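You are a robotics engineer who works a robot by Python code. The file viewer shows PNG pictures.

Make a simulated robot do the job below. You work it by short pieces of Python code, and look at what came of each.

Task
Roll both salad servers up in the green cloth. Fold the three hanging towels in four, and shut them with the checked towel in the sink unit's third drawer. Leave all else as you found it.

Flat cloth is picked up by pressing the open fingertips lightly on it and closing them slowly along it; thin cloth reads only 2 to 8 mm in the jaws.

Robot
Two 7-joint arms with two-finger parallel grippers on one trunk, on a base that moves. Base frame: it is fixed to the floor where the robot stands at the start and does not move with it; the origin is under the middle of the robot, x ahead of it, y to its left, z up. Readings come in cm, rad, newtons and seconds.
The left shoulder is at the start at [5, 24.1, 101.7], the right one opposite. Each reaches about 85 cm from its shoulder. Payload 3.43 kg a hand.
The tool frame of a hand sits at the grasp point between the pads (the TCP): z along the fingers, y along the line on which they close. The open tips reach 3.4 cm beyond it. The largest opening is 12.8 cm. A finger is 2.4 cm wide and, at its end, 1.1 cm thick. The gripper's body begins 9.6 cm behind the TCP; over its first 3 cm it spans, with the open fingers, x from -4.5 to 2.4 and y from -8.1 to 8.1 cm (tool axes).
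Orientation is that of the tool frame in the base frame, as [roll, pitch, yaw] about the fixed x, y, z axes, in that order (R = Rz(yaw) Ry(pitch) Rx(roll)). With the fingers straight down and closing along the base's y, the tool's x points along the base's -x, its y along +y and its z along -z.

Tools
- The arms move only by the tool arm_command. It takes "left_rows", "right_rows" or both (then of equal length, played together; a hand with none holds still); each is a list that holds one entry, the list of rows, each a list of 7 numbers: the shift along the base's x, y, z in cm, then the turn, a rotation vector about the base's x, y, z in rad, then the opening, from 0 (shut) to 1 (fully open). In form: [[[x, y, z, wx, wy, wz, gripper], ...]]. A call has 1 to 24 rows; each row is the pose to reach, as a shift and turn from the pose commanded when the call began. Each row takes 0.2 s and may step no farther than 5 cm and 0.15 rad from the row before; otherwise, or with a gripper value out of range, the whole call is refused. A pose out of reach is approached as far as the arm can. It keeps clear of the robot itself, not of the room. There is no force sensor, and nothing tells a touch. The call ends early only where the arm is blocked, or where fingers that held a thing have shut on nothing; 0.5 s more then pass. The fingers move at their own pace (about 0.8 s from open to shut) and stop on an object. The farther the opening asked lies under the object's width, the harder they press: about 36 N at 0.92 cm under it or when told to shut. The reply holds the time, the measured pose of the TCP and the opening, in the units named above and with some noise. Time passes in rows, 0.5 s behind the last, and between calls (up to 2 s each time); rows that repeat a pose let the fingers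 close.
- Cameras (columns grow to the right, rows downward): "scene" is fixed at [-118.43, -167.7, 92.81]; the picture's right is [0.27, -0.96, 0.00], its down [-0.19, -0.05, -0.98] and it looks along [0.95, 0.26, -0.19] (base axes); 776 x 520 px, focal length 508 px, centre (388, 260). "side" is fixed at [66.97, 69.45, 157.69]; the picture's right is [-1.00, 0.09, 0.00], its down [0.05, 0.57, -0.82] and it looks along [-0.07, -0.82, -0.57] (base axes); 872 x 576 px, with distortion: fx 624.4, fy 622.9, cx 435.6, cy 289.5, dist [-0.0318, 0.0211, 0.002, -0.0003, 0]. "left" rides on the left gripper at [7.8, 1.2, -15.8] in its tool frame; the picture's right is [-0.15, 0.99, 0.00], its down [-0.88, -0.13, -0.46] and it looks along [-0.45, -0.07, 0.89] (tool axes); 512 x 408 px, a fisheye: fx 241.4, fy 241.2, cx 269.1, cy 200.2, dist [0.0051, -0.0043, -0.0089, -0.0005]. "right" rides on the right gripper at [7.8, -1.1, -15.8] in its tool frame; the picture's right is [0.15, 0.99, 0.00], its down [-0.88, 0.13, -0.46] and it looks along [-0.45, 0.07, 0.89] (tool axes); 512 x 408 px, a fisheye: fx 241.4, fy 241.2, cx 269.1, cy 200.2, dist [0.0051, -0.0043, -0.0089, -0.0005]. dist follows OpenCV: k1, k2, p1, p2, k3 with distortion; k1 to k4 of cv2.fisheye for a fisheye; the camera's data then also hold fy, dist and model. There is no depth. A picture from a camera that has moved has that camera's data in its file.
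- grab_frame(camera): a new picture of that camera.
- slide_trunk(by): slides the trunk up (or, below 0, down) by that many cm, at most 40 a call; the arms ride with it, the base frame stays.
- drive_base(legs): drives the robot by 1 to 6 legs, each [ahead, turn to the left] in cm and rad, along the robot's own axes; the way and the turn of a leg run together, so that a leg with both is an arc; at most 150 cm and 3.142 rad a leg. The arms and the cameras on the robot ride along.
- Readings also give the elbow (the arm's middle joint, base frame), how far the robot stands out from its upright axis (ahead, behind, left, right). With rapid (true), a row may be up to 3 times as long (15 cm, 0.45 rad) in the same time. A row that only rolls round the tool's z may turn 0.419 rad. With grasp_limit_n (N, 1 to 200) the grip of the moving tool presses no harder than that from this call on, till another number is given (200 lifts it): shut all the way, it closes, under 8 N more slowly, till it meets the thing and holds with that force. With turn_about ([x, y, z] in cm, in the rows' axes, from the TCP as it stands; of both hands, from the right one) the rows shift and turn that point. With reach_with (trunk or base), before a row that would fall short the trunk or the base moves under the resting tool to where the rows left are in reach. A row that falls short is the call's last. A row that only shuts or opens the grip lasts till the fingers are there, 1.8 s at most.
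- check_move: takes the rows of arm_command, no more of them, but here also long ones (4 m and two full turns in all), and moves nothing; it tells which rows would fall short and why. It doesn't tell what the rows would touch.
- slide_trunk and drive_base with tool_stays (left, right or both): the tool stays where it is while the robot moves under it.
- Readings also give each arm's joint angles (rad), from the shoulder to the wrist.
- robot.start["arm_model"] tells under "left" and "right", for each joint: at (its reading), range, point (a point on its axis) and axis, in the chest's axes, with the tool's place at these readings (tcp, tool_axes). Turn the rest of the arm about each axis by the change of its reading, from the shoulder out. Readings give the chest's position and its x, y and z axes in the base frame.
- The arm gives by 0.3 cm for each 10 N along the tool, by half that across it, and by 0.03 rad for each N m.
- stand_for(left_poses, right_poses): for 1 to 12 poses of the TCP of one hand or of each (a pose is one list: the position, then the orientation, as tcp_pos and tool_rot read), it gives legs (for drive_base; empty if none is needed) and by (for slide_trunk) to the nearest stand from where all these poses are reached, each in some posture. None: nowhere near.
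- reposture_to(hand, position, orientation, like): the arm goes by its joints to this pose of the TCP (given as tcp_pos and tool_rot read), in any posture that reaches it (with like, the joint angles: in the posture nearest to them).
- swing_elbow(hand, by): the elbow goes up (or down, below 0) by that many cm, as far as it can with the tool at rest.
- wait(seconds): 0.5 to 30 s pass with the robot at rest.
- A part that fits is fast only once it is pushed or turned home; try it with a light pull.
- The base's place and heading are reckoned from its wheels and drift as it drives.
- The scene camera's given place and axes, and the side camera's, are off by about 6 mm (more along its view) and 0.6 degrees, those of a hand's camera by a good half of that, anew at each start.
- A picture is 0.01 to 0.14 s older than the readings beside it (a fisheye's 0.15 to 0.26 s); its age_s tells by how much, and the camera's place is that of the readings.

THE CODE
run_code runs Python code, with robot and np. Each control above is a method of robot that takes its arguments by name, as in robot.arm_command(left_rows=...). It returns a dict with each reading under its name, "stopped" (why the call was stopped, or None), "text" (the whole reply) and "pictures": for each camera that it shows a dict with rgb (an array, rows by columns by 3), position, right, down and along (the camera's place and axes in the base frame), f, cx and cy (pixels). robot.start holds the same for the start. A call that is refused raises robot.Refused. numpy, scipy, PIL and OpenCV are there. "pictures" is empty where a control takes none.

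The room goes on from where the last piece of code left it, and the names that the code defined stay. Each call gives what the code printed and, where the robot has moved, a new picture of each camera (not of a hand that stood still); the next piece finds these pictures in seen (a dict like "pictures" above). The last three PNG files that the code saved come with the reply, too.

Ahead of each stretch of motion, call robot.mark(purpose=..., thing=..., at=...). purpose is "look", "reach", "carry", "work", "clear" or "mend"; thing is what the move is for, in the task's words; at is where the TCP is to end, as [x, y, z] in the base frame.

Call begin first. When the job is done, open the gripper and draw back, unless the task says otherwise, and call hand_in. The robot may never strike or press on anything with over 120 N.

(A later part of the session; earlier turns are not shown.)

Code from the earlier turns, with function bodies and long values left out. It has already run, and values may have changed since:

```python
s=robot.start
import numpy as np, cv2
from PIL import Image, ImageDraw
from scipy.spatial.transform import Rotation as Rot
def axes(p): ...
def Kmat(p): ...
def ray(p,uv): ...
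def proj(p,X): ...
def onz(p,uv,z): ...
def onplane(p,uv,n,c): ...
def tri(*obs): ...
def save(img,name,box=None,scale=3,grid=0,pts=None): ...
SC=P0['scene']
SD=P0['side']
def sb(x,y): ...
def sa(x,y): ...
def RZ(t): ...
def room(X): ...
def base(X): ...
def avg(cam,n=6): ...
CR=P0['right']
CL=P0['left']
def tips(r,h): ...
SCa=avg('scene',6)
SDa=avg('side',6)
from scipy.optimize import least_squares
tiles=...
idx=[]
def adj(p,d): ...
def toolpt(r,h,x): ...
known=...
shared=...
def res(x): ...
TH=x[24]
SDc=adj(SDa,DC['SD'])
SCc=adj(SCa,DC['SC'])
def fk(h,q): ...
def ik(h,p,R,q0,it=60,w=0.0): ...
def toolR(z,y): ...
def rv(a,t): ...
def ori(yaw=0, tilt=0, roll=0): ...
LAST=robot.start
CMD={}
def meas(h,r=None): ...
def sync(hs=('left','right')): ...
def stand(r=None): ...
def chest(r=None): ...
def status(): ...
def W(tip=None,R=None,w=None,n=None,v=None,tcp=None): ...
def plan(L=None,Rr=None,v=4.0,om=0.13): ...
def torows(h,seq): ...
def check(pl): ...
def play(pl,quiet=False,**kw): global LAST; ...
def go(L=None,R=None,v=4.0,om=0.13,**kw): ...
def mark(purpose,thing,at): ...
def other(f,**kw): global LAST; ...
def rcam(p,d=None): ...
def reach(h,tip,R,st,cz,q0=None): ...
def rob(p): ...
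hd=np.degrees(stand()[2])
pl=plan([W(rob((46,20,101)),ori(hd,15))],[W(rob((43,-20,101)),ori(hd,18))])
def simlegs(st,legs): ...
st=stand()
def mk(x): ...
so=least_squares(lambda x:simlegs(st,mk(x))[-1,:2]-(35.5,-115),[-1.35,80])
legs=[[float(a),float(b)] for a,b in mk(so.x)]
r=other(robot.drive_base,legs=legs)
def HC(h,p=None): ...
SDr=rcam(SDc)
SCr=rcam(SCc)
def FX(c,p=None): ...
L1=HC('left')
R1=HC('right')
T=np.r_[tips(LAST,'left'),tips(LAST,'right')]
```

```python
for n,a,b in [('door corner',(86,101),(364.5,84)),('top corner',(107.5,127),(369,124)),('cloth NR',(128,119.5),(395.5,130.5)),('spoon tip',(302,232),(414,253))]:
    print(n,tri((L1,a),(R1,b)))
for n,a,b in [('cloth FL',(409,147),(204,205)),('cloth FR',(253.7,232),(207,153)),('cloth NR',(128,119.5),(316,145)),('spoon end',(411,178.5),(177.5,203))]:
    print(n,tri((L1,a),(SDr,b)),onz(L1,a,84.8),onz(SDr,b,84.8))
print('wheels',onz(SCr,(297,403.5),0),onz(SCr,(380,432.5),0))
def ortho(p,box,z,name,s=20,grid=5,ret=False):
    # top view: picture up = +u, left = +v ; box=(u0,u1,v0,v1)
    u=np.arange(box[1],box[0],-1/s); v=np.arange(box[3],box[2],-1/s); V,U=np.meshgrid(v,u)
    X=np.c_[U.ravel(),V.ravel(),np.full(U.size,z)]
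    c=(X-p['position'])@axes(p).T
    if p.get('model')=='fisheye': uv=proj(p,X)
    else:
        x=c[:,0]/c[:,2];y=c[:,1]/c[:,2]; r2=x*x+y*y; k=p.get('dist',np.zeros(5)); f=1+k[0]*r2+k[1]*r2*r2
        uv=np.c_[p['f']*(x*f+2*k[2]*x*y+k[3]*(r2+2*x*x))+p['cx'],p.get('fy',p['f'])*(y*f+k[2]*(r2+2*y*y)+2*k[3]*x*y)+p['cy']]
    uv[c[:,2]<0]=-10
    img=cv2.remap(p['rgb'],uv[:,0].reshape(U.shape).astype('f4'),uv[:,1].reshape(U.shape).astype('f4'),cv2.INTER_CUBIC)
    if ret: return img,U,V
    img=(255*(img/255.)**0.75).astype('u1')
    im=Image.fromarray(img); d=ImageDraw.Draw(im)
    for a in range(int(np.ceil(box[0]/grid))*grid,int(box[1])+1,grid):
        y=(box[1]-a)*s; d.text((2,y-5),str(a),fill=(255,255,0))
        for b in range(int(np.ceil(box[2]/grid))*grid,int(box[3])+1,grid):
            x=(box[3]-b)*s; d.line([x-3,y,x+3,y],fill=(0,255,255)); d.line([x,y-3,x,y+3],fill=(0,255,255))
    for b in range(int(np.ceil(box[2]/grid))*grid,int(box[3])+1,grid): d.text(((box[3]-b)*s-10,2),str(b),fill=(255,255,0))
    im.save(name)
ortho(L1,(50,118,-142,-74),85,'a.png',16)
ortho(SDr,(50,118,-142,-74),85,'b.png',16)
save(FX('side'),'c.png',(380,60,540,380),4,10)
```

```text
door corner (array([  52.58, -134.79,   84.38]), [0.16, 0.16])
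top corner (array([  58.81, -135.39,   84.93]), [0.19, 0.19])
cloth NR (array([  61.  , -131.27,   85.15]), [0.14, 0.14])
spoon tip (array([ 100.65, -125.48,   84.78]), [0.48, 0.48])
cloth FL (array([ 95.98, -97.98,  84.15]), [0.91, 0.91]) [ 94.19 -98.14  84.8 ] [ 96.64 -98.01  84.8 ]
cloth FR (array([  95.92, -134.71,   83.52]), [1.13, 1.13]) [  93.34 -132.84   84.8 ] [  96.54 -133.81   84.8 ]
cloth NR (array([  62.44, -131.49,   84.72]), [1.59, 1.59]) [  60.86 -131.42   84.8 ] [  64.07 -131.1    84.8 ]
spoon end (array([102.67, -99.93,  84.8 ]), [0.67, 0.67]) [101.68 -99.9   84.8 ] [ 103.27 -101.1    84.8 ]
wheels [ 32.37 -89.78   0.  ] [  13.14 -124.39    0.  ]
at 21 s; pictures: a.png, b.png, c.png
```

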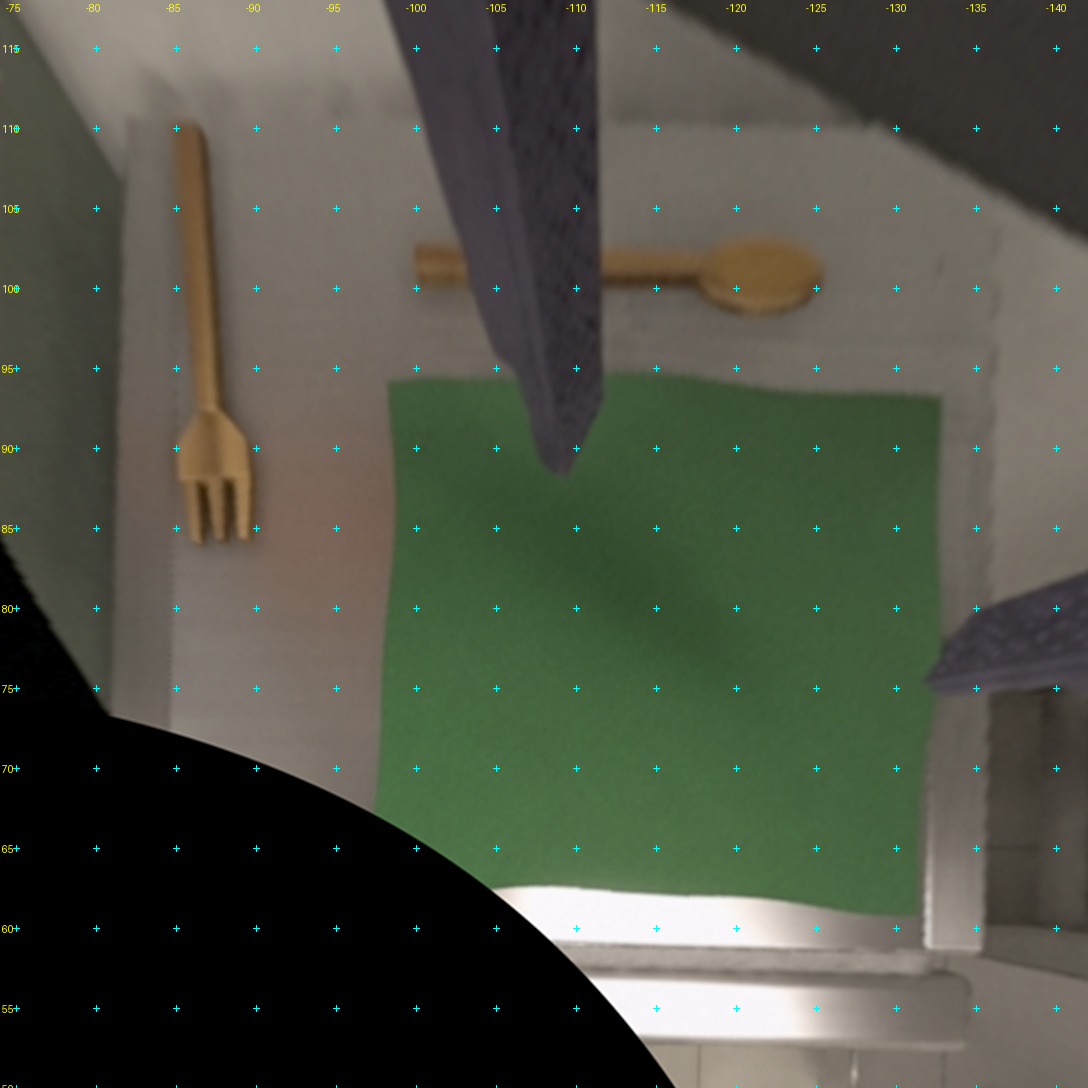

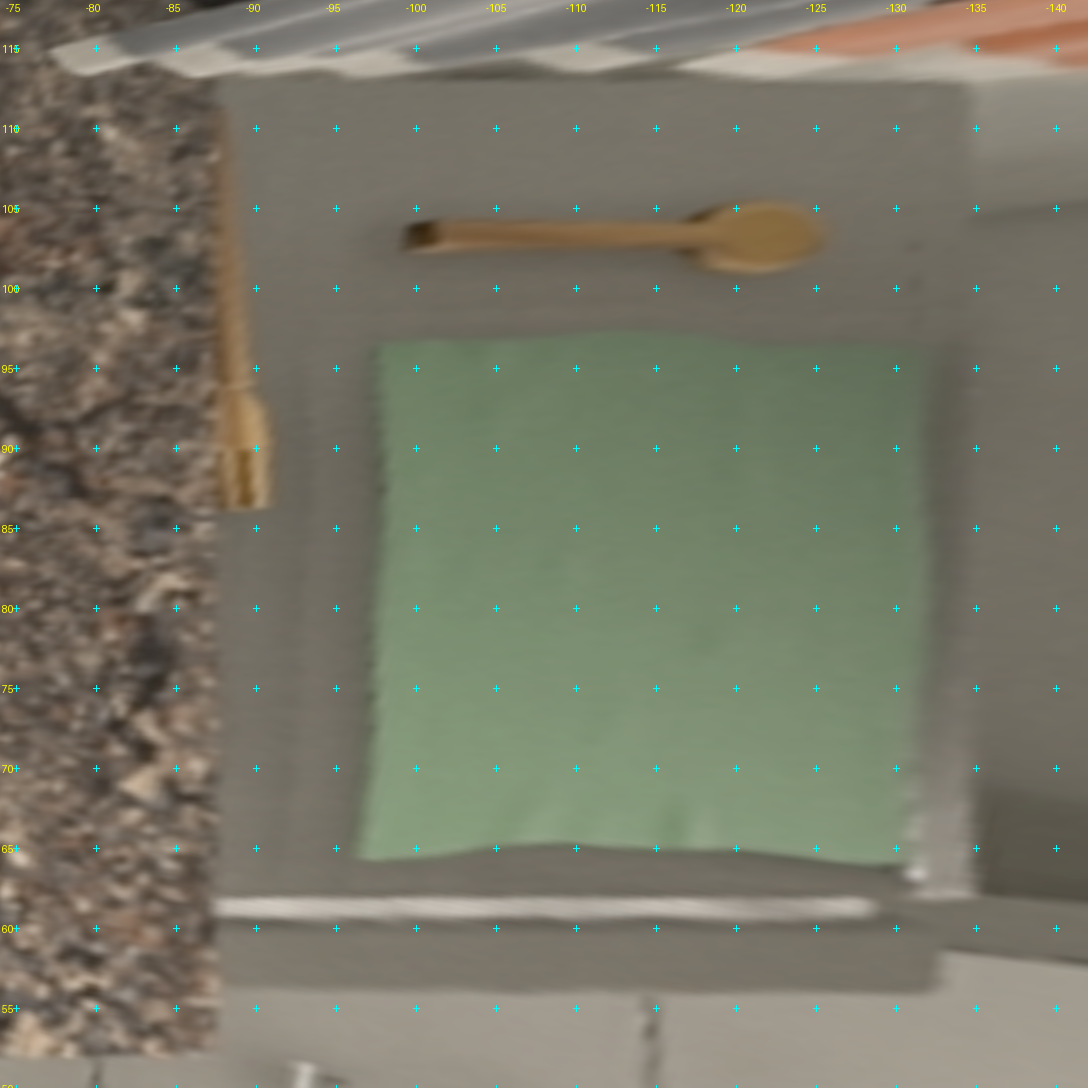

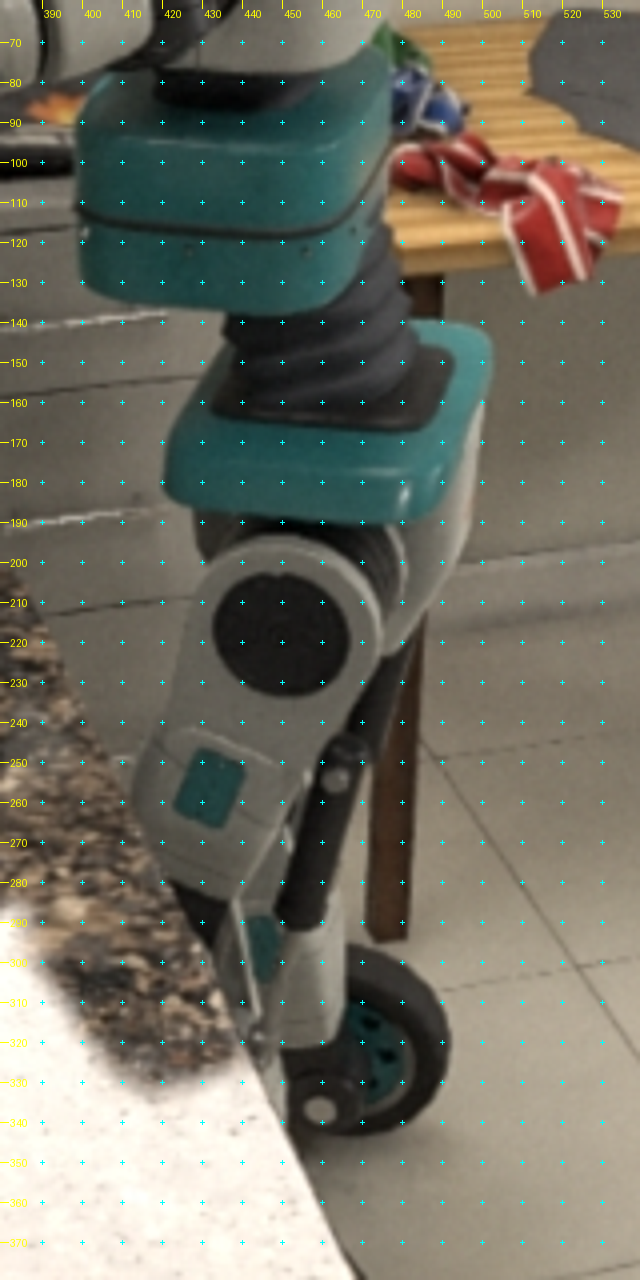

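```python
TH0=TH; OFF=np.zeros(3)
def roomP(X): return np.array(X,float)@RZ(TH)+OFF
def baseP(X): return (np.array(X,float)-OFF)@RZ(TH).T
def meas(h,r=None):
    r=r or LAST
    return roomP(r[h+'_tcp_pos']), RZ(TH).T@Rot.from_euler('xyz',r[h+'_tool_rot']).as_matrix()
def stand(r=None):
    r=r or LAST; x,y,t=r['robot x, y, heading']; p=roomP([x,y,0]); return p[0],p[1],t-TH
def status():
    for h in('left','right'):
        p,R=meas(h); c,Rc=CMD[h]
        print(h,'tip',p+3.4*R[:,2],'err',p-c,'rot err',np.round(Rot.from_matrix(R@Rc.T).as_rotvec(),3).tolist(),'w',LAST[h+'_grip_width'],'q',np.round(LAST[h+'_joint angles'],2),'elbow',roomP(LAST[h+'_elbow']).round(0))
    print('t',LAST['time'],'stand',np.round(stand(),3).tolist(),'chest z',LAST['chest position'][2],'out',LAST['stands out'],'stopped',LAST['stopped'])
def mark(purpose,thing,at): robot.mark(purpose=purpose,thing=thing,at=[float(round(a,1)) for a in baseP(at)])
def rcam(p):
    q=dict(p); q['position']=roomP(q['position'])
    for k in('right','down','along'): q[k]=room(q[k])
    return q
def rereg(dth,pivot,shift):
    # new room = Rz(dth)(old-pivot)+pivot+shift
    global TH,OFF
    pivot=np.r_[pivot,0.]; shift=np.r_[shift,0.]; R=RZ(dth)
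    OFF=R@(OFF-pivot)+pivot+shift; TH=TH-dth
    for h in CMD: CMD[h]=(R@(CMD[h][0]-pivot)+pivot+shift,R@CMD[h][1])
# finger corners in both hand cameras
Lr=avg('left',4); Rr_=avg('right',4)
def fpts(h):
    p,R=meas(h); w=LAST[h+'_grip_width']/2
    return np.array([p+R@np.array([sx*1.2,sy*w,3.4]) for sy in(-1,1) for sx in(-1,1)])
print(proj(rcam(Lr),fpts('left')),proj(rcam(Rr_),fpts('right')))
def bright(p,g=0.7):
    q=dict(p); q['rgb']=(255*(p['rgb']/255.)**g).astype('u1'); return q
save(bright(Lr),'a.png',(160,130,400,230),6,10,proj(rcam(Lr),fpts('left')))
save(bright(Lr),'b.png',(280,50,500,260),6,10)
save(FX('side'),'c.png',(230,0,400,140),7,10,proj(SDr,np.r_[fpts('left'),fpts('right')]))
```

```text
[[202.59 201.35]
 [195.78 177.54]
 [341.97 183.04]
 [341.24 157.53]] [[196.71 182.18]
 [197.58 156.72]
 [335.7  201.13]
 [342.59 177.39]]
at 21 s; pictures: a.png, b.png, c.png
```

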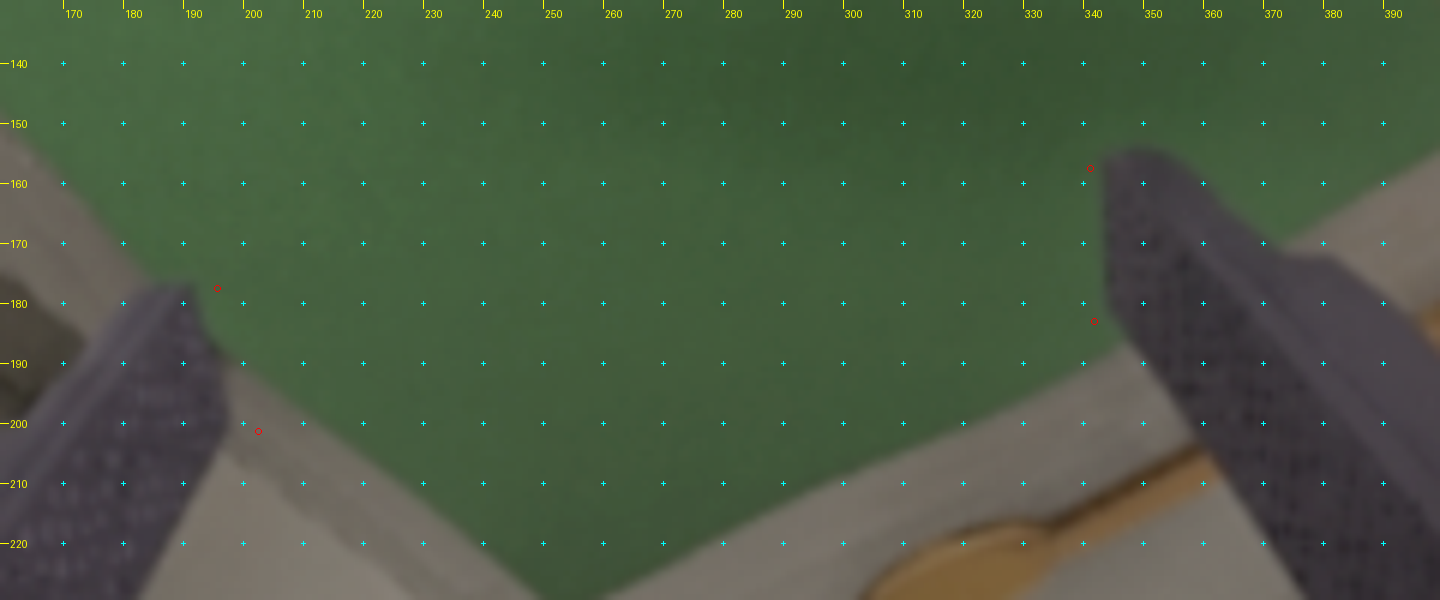

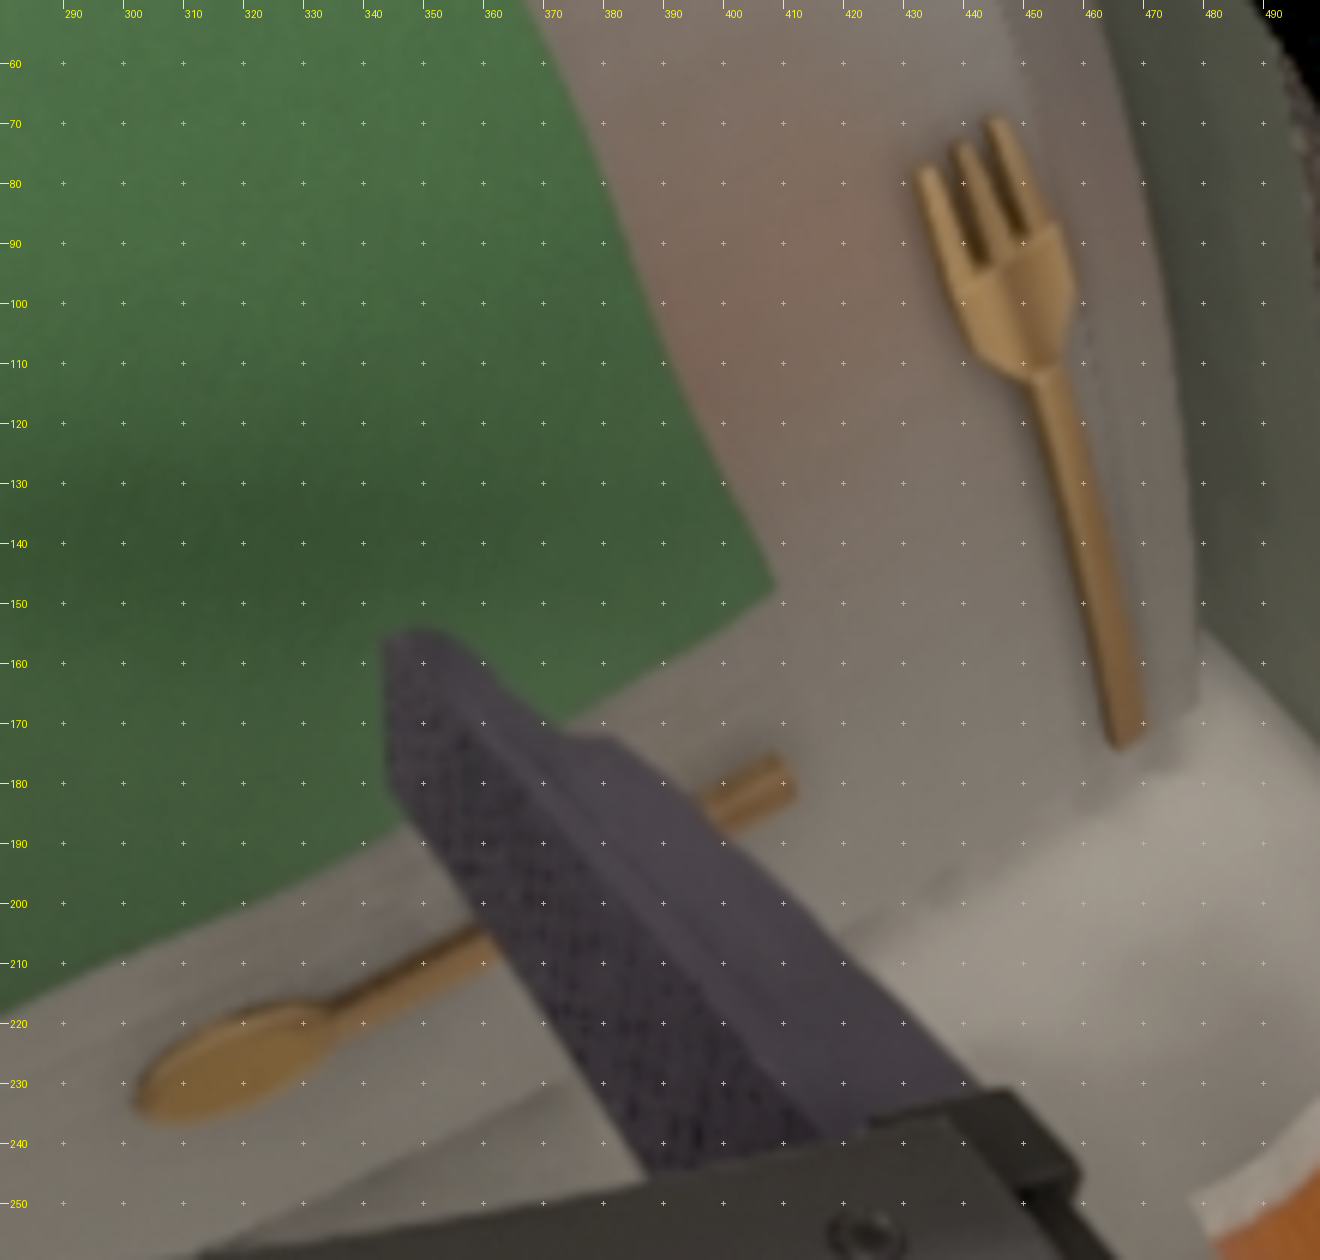

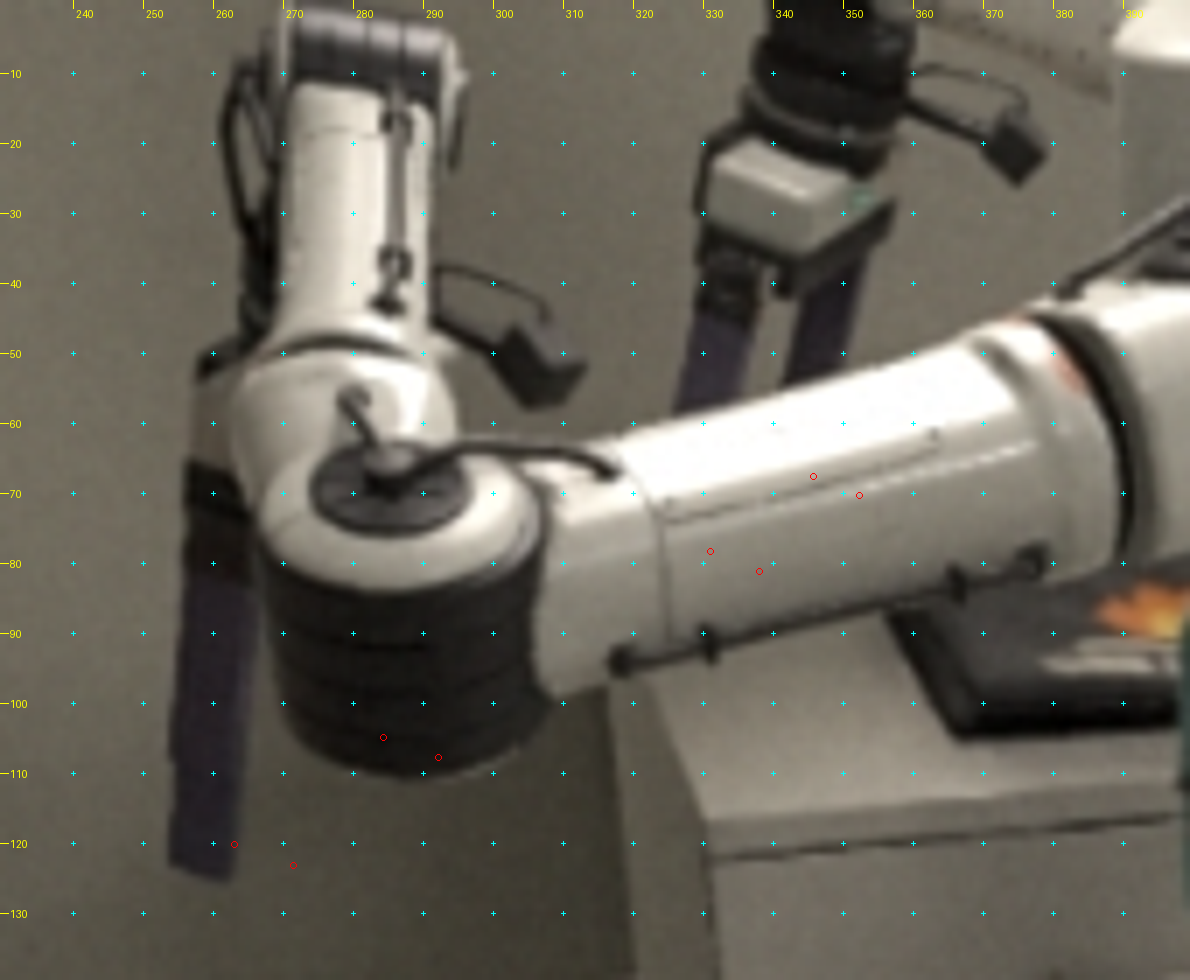

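```python
def adjc(p,d):
    A=axes(p); return adj(p,np.r_[d[:3]@A,d[3:]@A])
def xf(p,R,t):
    q=dict(p); q['position']=R@p['position']+t
    for k in('right','down','along'): q[k]=R@p[k]
    return q
PA={'left':Lr,'right':Rr_,'side':SD,'scene':SC}; LAST1=LAST
key={'SD':('side',SD,0),'SC':('scene',SC,0),'CR':('right',CR,0),'CL':('left',CL,0),'L1':('left',Lr,1),'R1':('right',Rr_,1)}
goodt=[(c,uv,ij) for (c,uv),ij in zip(tiles,idx) if (c,uv) not in [('SD',(571.5,239.5)),('SD',(485.5,248.5)),('SD',(631,461.5))]]
kn=[(c,uv,X,0) for c,uv,X in known]
kn+=[('SD',(258,124.2),toolpt(LAST1,'left',(0,7.1,3.4)),1),('SC',(432,139.7),toolpt(LAST1,'right',(0,6.8,3.4)),1),('SC',(464,138.7),toolpt(LAST1,'right',(0,-6.8,3.4)),1)]
cor=[(-1.2,-6.4,3.4),(1.2,-6.4,3.4),(-1.2,6.4,3.4),(1.2,6.4,3.4)]
kn+=[('CL',uv,toolpt(s,'left',c),0) for uv,c in zip([(197.8,199.8),(191.5,177.2),(344.3,180.3),(343.3,155.7)],cor)]
kn+=[('CR',uv,toolpt(s,'right',c),0) for uv,c in zip([(195.5,182),(195.8,157),(336,201),(342,177.5)],cor)]
sh=shared+[[('L1',(86,101)),('R1',(364.5,84)),('SC',(412.8,184)),('SD',(342,141))],[('L1',(107.5,127)),('R1',(369,124)),('SC',(414,181)),('SD',(322,141))],
 [('L1',(128,119.5)),('R1',(395.5,130.5)),('SD',(316,145))],[('L1',(409,147)),('SD',(204,205))],[('L1',(253.7,232)),('SD',(207,153))],[('L1',(410.7,178.5)),('SD',(177.5,203)),('SC',(345,176.3))],[('L1',(302,234)),('R1',(414,253)),('SD',(182,166)),('SC',(395,176.3))]]
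X0=np.array([tri(*[(key[c][1],uv) for c,uv in o])[0] for o in sh]); cn=['side','scene','left','right']
piv=np.array([44.66,-102.61,0])
def unpack(x):
    S={0:(np.eye(3),np.zeros(3)),1:(RZ(x[28]),piv-RZ(x[28])@piv+np.r_[x[29:31],0])}
    C={k:xf(adjc(p,x[6*cn.index(n):6*cn.index(n)+6]),*S[si]) for k,(n,p,si) in key.items()}
    return S,C
def res(x):
    S,C=unpack(x); th,u0,v0,T=x[24:28]; Xs=x[31:].reshape(-1,3); r=[]
    for c,uv,(i,j) in goodt: r+=list((proj(C[c],RZ(th)@np.array([u0+i*T,v0+j*T,0]))-uv)/0.5)
    for c,uv,X,si in kn: r+=list((proj(C[c],S[si][0]@X+S[si][1])-uv)/0.7)
    for o,X in zip(sh,Xs):
        for c,uv in o: r+=list((proj(C[c],X)-uv)/0.8)
    for i in range(4):
        k=1 if i<2 else .6
        r+=list(x[6*i:6*i+3]/(np.array([.4,.4,.8])*k))+list(x[6*i+3:6*i+6]/(0.008*k))
    return np.array(r)
sol=least_squares(res,np.r_[np.zeros(24),0.19,27.5,-8.3,45.3,0,3,1,X0.ravel()],loss='soft_l1'); x=sol.x
print(np.round(x[:24].reshape(4,6),4).tolist(),x[24:31].round(4).tolist()); print(res(x))
CAL={n:x[6*i:6*i+6] for i,n in enumerate(cn)}; TH0=x[24]; S,C=unpack(x)
print(x[31:].reshape(-1,3)@RZ(TH0))
TH=TH0-x[28]; OFF=S[1][1]@RZ(TH0); sync(); status()
def HC(h,p=None): return rcam(adjc(p or seen[h],CAL[h]))
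SDr=xf(adjc(SDa,CAL['side']),RZ(-TH0),np.zeros(3)); SCr=xf(adjc(SCa,CAL['scene']),RZ(-TH0),np.zeros(3))
L1=HC('left',Lr); R1=HC('right',Rr_)
ortho(L1,(80,118,-130,-78),85.8,'a.png',26)
ortho(L1,(52,118,-142,-74),85,'b.png',16)
```

```text
[[0.132, 0.1119, -0.35, -0.0027, -0.0016, -0.0051], [-0.6295, -0.1299, 0.311, 0.0021, -0.007, 0.0074], [0.0628, 0.0321, 0.8469, -0.0029, 0.0012, 0.0012], [0.0275, 0.0149, 0.1147, -0.0007, 0.0014, 0.0022]] [0.1898, 27.422, -8.3244, 45.1261, 0.0181, 2.3783, 0.6784]
[ 0.38 -0.42 -1.05  0.57  0.07 -0.18  0.49 -0.06 -1.08  0.05  0.23 -0.15 -0.04 -0.02 -0.14  0.02  0.37 -0.13 -0.37  0.46 -0.25 -0.73  1.14 -0.04 -0.01  1.43
 -0.19  0.15 -0.06  0.52 -0.52  0.31  0.34 -0.38 -0.38 -0.56  0.18 -0.11 -0.54 -0.41  0.43 -0.29 -0.01 -0.23  0.13 -1.47  0.51  0.65 -0.05  1.32 -0.83 -0.07
 -0.2  -0.68 -0.98 -0.73  1.43  1.22  0.12 -1.86 -0.78  1.62 -0.38 -1.26 -0.14  0.64  0.51 -0.22 -1.    0.02  0.21 -0.54 -0.1   0.58  0.01 -0.28  0.06 -0.31
 -0.01  0.15 -0.59  2.69 -0.18 -0.76 -0.11  0.22 -0.02 -0.08 -0.4   1.77 -0.07 -0.39 -0.04  0.07 -0.07  0.44 -0.05 -0.53  0.27 -0.09  0.12 -0.09  0.1  -0.22
  0.08 -0.13  0.01 -0.    0.   -0.    0.1  -0.4   0.14 -0.19  0.7  -0.34  0.25 -0.48 -0.31  0.27 -0.09  0.17 -0.22  0.43 -0.21  0.19 -0.02 -0.84 -0.33  0.21
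  0.02 -0.52 -0.52 -0.09  0.05 -0.14  0.18 -0.3   0.61  0.36 -0.76 -0.68 -0.03 -0.33 -0.14  0.37  0.13 -0.02  0.15  0.56  0.74  0.43  0.18  1.39  1.38  1.28
  0.1   0.05  0.1   0.11  0.25 -0.04  0.09  1.8   0.69 -1.13  0.21  0.17  0.9   0.46  0.33  0.28 -0.44 -0.34 -0.21 -0.64 -1.57 -0.32  0.39  0.26 -0.87  0.93
  0.26  0.13  1.76 -0.6   0.24  0.26  0.11  0.06  0.24 -0.14  0.28  0.46]
[[ 106.25 -129.96  123.81]
 [ 116.43 -129.27  123.9 ]
 [  54.5   -76.4    90.24]
 [ 105.82  -43.05  103.48]
 [ 105.61  -65.24  103.3 ]
 [  54.36  -53.5    39.21]
 [  54.31  -33.52   39.14]
 [  54.46  -53.42   51.63]
 [  54.18  -33.55   51.66]
 [  54.29  -53.63   66.17]
 [  58.62  -13.65   15.28]
 [  58.22  -13.58   44.04]
 [  51.91  -84.58   47.37]
 [  56.21 -133.93   83.89]
 [  62.47 -134.38   84.54]
 [  64.59 -130.21   84.86]
 [  96.81  -97.     84.87]
 [  96.57 -131.07   85.17]
 [ 103.33  -98.78   85.55]
 [ 103.57 -123.76   85.19]]
left tip [  77.33 -113.63  101.07] err [0. 0. 0.] rot err [0.0, 0.0, 0.0] w 12.79 q [ 1.39  0.83 -1.14  2.05  1.35 -1.79  1.13] elbow [ 73. -82. 118.]
right tip [  55.46 -147.29  101.05] err [0. 0. 0.] rot err [0.0, 0.0, 0.0] w 12.79 q [ 1.34  0.88 -1.08  2.22  1.33 -1.81  1.23] elbow [  27. -163.  117.]
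t 20.8 stand [26.96, -108.976, -0.5] chest z 120.74 out [47.0, 28.0, 53.0, 54.0] stopped stopped in leg 3: the robot was blocked; the commanded pose is now the measured one
at 21 s; pictures: a.png, b.png
```

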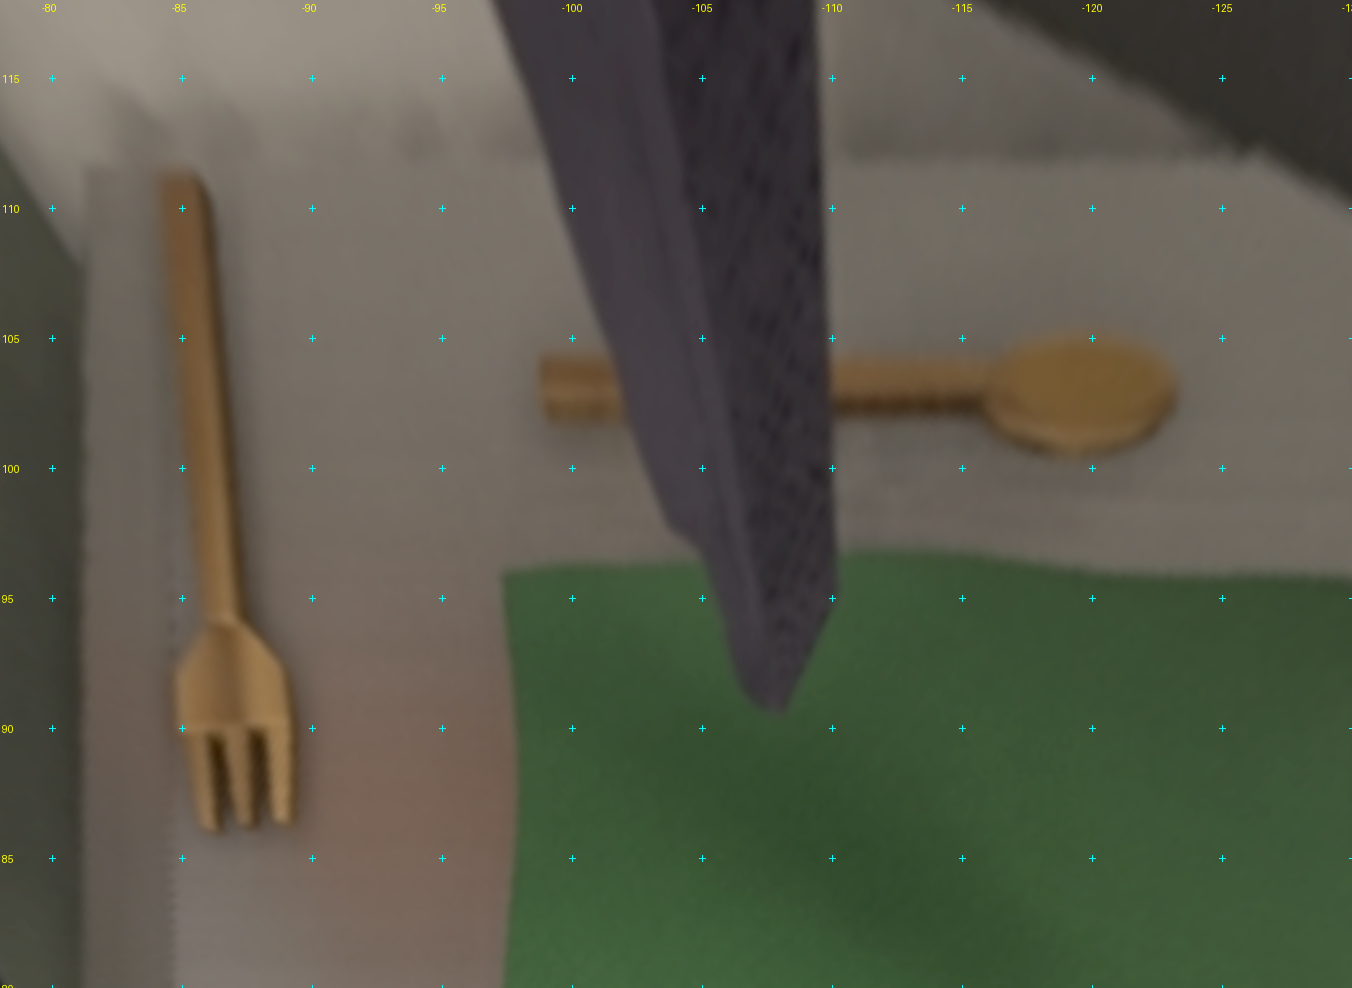

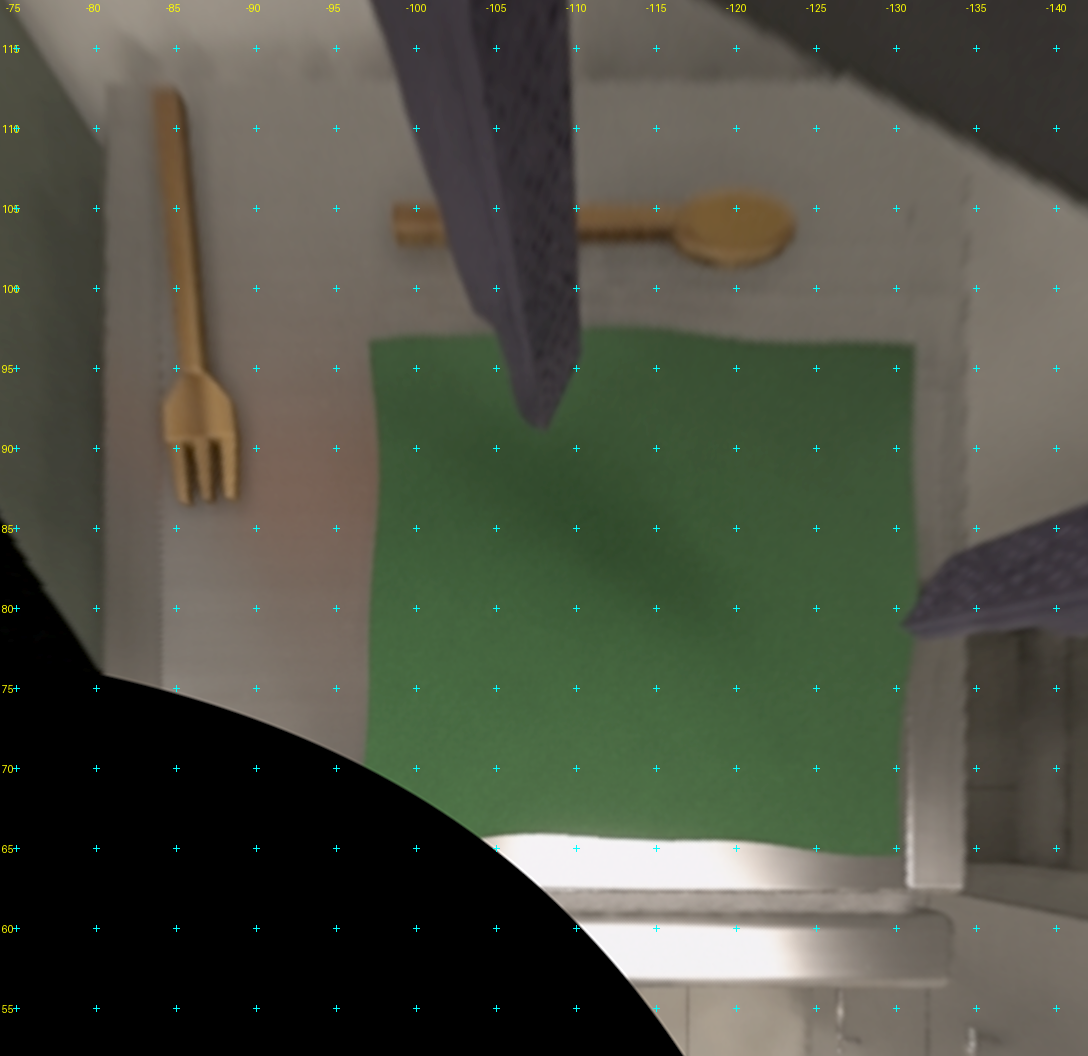

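```python
st=stand(); cz=120.7; ql=LAST['left_joint angles']; qr=LAST['right_joint angles']
for n,h,tip,R in [('fork','left',(96.3,-86.45,84.9),ori(5,0)),('forkplace','left',(81.4,-119.7,85.1),ori(180,0)),
   ('spoon','left',(103.3,-111,85.6),ori(-70,45)),('spoonplace','left',(78.4,-119.7,87),ori(0,45)),('edgeF','left',(91,-130,84.8),ori(0,10)),('edgeN','right',(70,-129,84.8),ori(0,15))]:
    print(n,reach(h,tip,R,st,cz))
mark('reach','salad fork',(96.3,-86.45,88.3))
pl=plan([W((92,-89,96),ori(0,4),w=6),W((96,-86.5,91),ori(5,0),w=4.5,v=3)])
check(pl); play(pl)
```

```text
fork (array([ 1.89,  0.96, -2.51,  1.09, -1.05,  1.09, -2.64]), np.float64(0.0), 'elbow', array([ 70.8, -77.3, 125. ]), 'ext', 54.2)
forkplace (array([ 1.16,  0.5 , -1.2 ,  1.4 ,  1.18, -1.66, -1.83]), np.float64(0.0), 'elbow', array([ 72.1, -91.2, 110. ]), 'ext', 49.3)
spoon (array([ 0.87,  0.76, -0.69,  0.93,  1.6 , -1.01, -0.96]), np.float64(0.0), 'elbow', array([ 69.2, -81.3, 106.8]), 'ext', 56.3)
spoonplace (array([ 0.84,  0.42, -1.3 ,  1.98,  0.14, -1.94,  1.67]), np.float64(0.0), 'elbow', array([ 67.5, -91.1, 101.7]), 'ext', 36.8)
edgeF (array([ 1.65, -0.08, -2.53,  0.58, -0.82,  1.08, -2.15]), np.float64(0.0), 'elbow', array([  68.3, -108.2,  121.4]), 'ext', 59.6)
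edgeN (array([ 0.59, -0.11, -0.69,  1.64,  0.25, -1.9 ,  0.3 ]), np.float64(0.0), 'elbow', array([  38.2, -137.2,   96.1]), 'ext', 44.5)
11 rows: every row is in reach
left tip [ 95.91 -86.49  91.03] err [-0.08  0.01  0.03] rot err [-0.002, 0.003, -0.004] w 4.51 q [ 1.23  1.12 -1.13  1.17  1.39 -1.64  0.6 ] elbow [ 69. -73. 116.]
right tip [  55.48 -147.28  101.08] err [0.01 0.02 0.02] rot err [-0.001, -0.002, 0.0] w 12.79 q [ 1.34  0.88 -1.08  2.22  1.33 -1.81  1.23] elbow [  27. -163.  117.]
t 23.5 stand [26.988, -108.991, -0.5] chest z 120.74 out [55.0, 28.0, 60.0, 54.0] stopped None
at 24 s; pictures: scene, left, side
```

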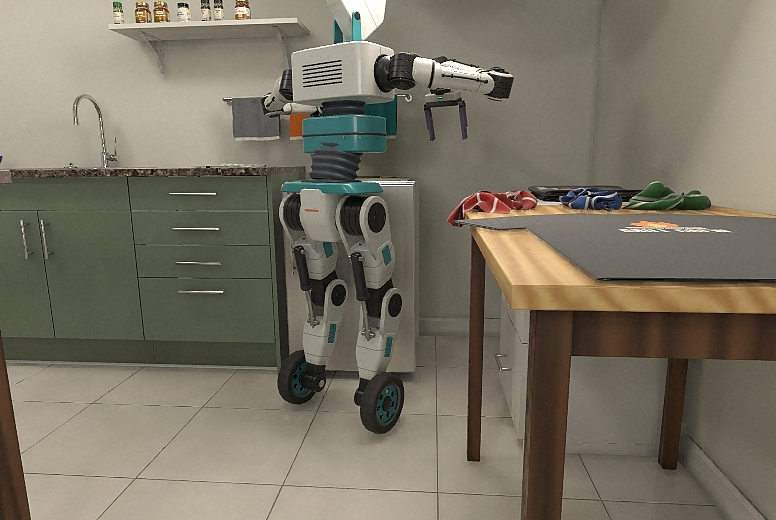

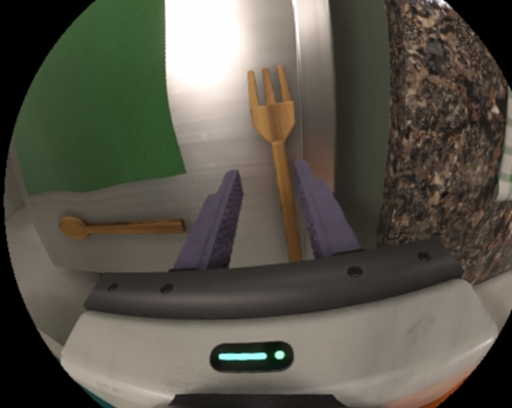

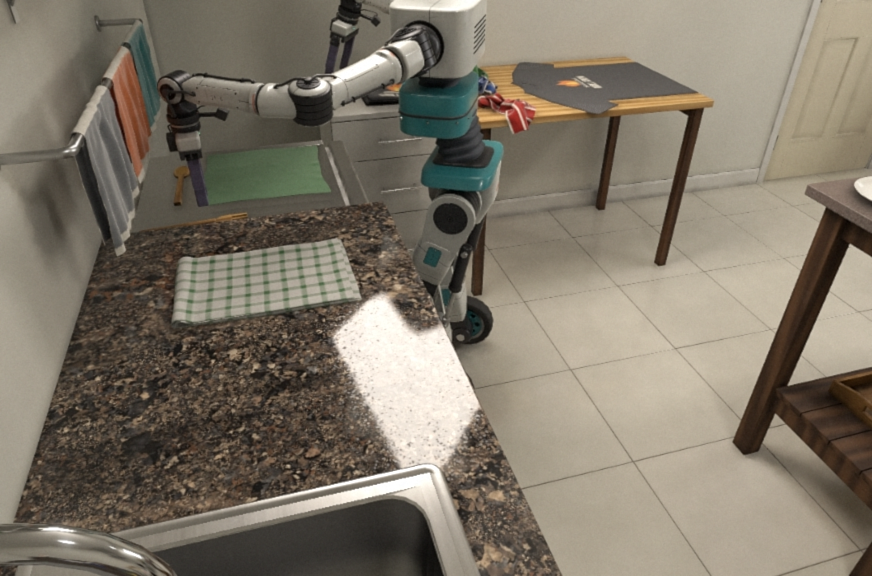

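```python
L2=HC('left',avg('left',4))
save(bright(L2,.8),'a.png',(40,50,340,280),4.6,10)
ortho(L2,(80,118,-130,-78),85.7,'b.png',26)
```

```text
at 24 s; pictures: a.png, b.png
```

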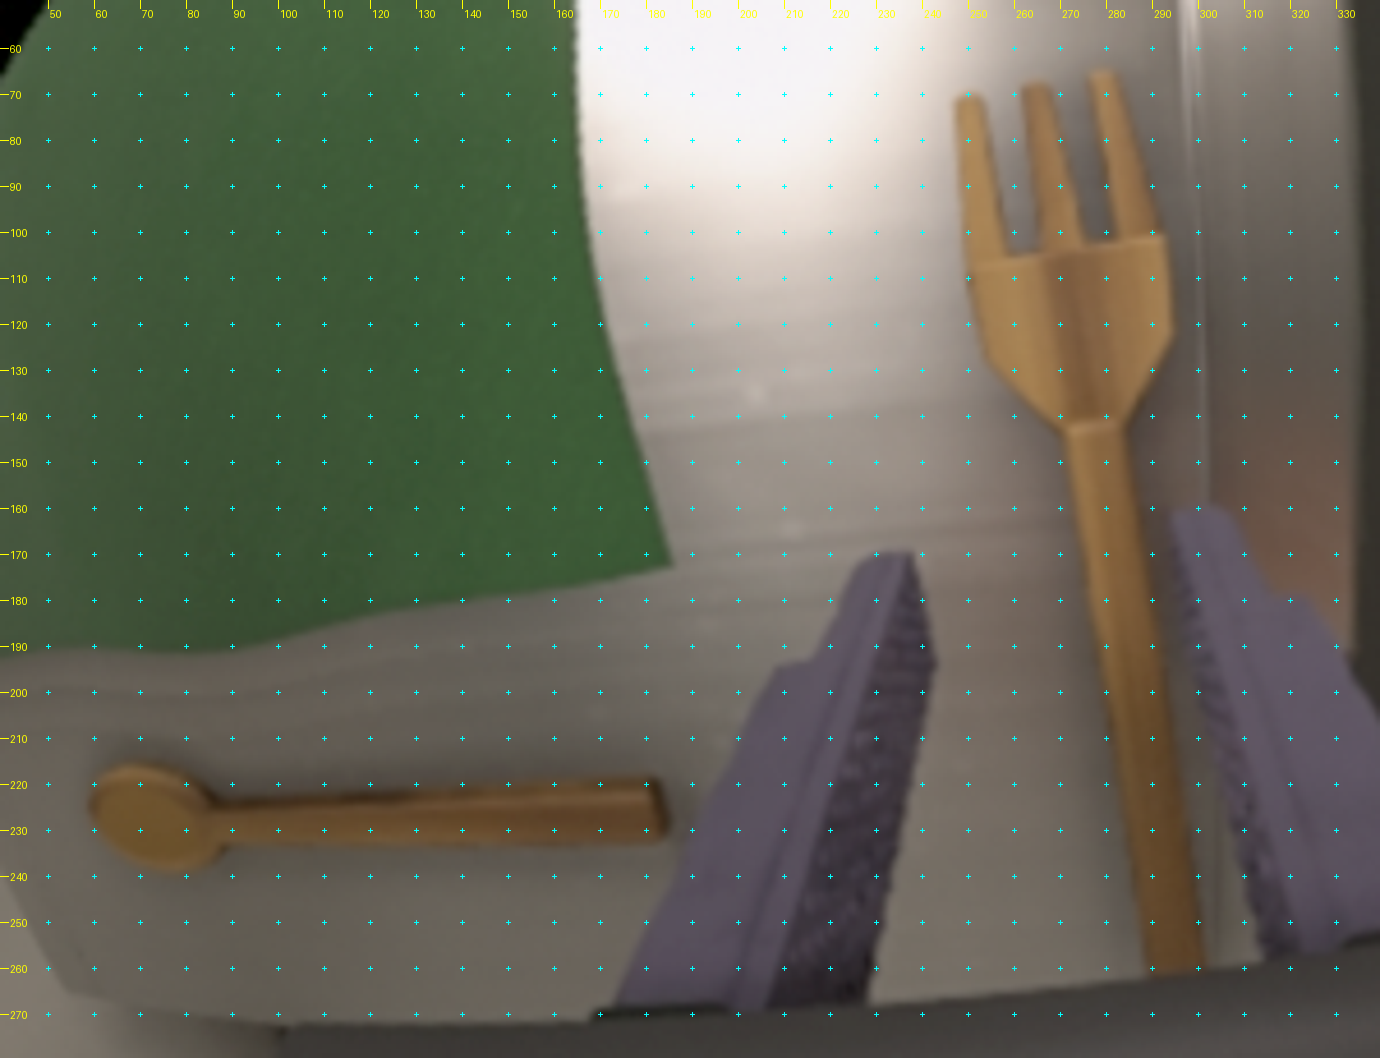

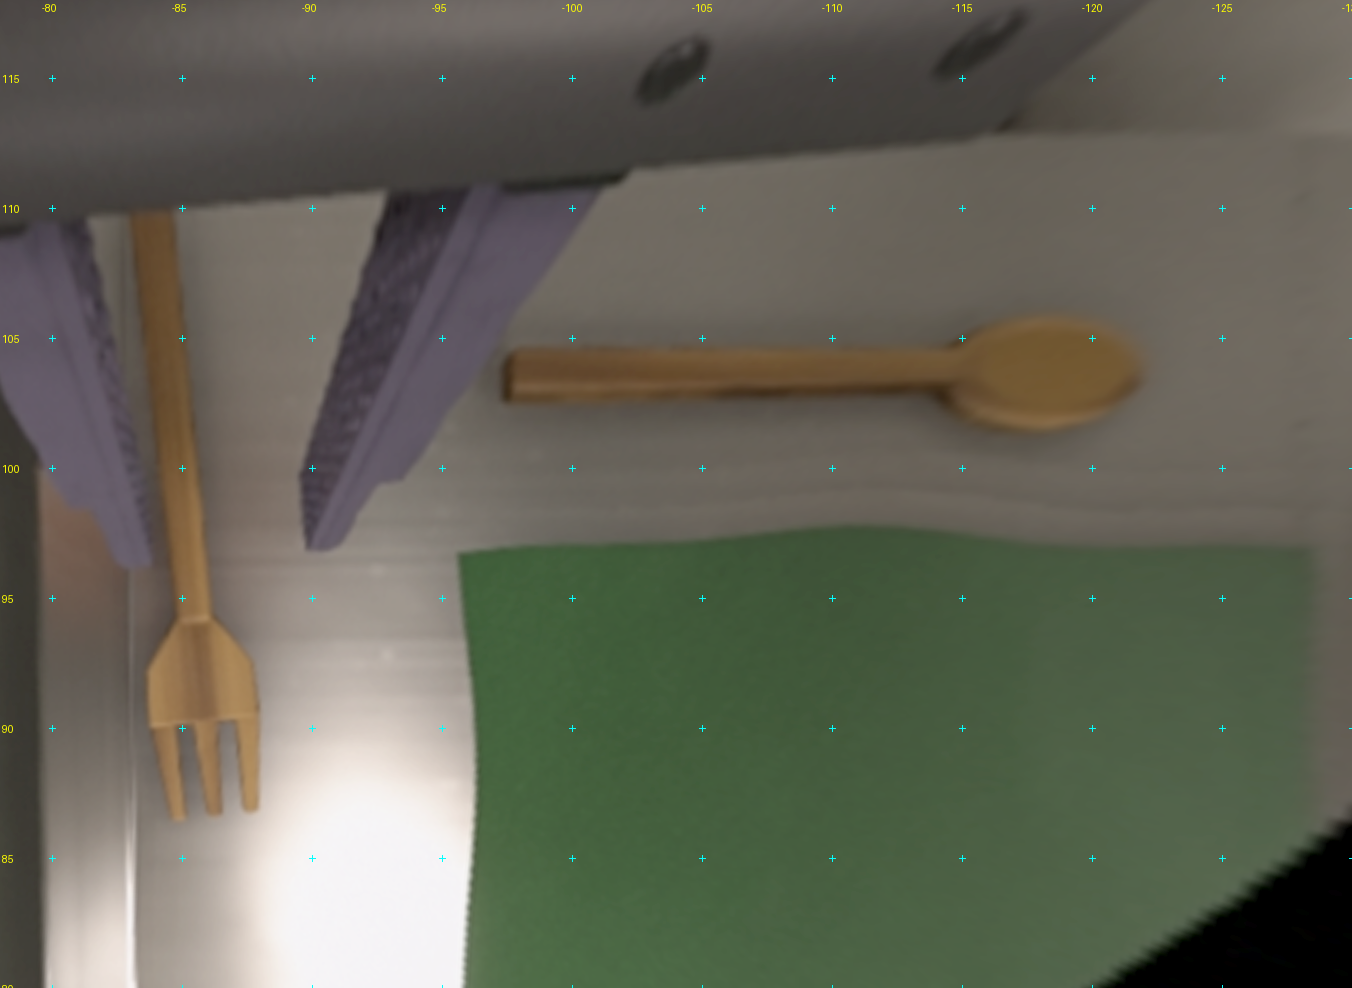

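```python
print(L1['position'],L2['position'])
for n,a,b in [('cloth FL',(409,147),(186,172.7)),('tine mid',(439.5,73),(265,67.5)),('tine r',(434,77),(250,70.3)),('tine l',(445.5,69),(279,65)),('neck',(453.5,111.5),(278,142.5)),('slot',(443.5,94),(262,105)),('head l',(455.5,86.5),(292.7,101)),
  ('spoon end near top',(410.2,177),(180,221.3)),('spoon end far',(412.3,182),(182,233)),('spoon tip',(302,234),(59,225))]:
    print(n,tri((L1,a),(L2,b)))
for n,a,b in [('cloth FL',(204,205),(186,172.7)),('tine r',(246,212.7),(250,70.3))]: print(n,tri((SDr,a),(L2,b)))
def fp(h):
    p,R=meas(h); w=LAST[h+'_grip_width']/2
    return np.array([p+R@np.array([sx*1.2,sy*w,3.4]) for sy in(-1,1) for sx in(-1,1)])
print(proj(L2,fp('left')))
save(FX('side',avg('side',4)),'a.png',(140,90,260,240),8,10,proj(SDr,fp('left')))
```

```text
[  67.43 -106.87  117.08] [ 88.51 -85.88 109.59]
cloth FL (array([ 97.61, -96.54,  83.65]), [0.18, 0.18])
tine mid (array([ 86.75, -86.43,  84.53]), [0.3, 0.3])
tine r (array([ 86.89, -87.88,  84.61]), [0.24, 0.24])
tine l (array([ 86.57, -85.03,  84.67]), [0.28, 0.28])
neck (array([ 94.76, -85.63,  84.65]), [0.38, 0.38])
slot (array([ 90.59, -86.95,  84.6 ]), [0.26, 0.26])
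head l (array([ 90.37, -83.89,  84.72]), [0.33, 0.33])
spoon end near top (array([103.8 , -98.49,  84.51]), [0.16, 0.16])
spoon end far (array([105.35, -98.47,  84.73]), [0.03, 0.03])
spoon tip (array([ 104.12, -123.98,   84.24]), [0.07, 0.07])
cloth FL (array([ 96.76, -95.59,  85.66]), [0.0, 0.0])
tine r (array([ 86.7 , -87.62,  86.04]), [0.12, 0.12])
[[243.77 194.47]
 [238.3  168.37]
 [296.24 187.52]
 [293.25 160.7 ]]
at 24 s; pictures: a.png
```

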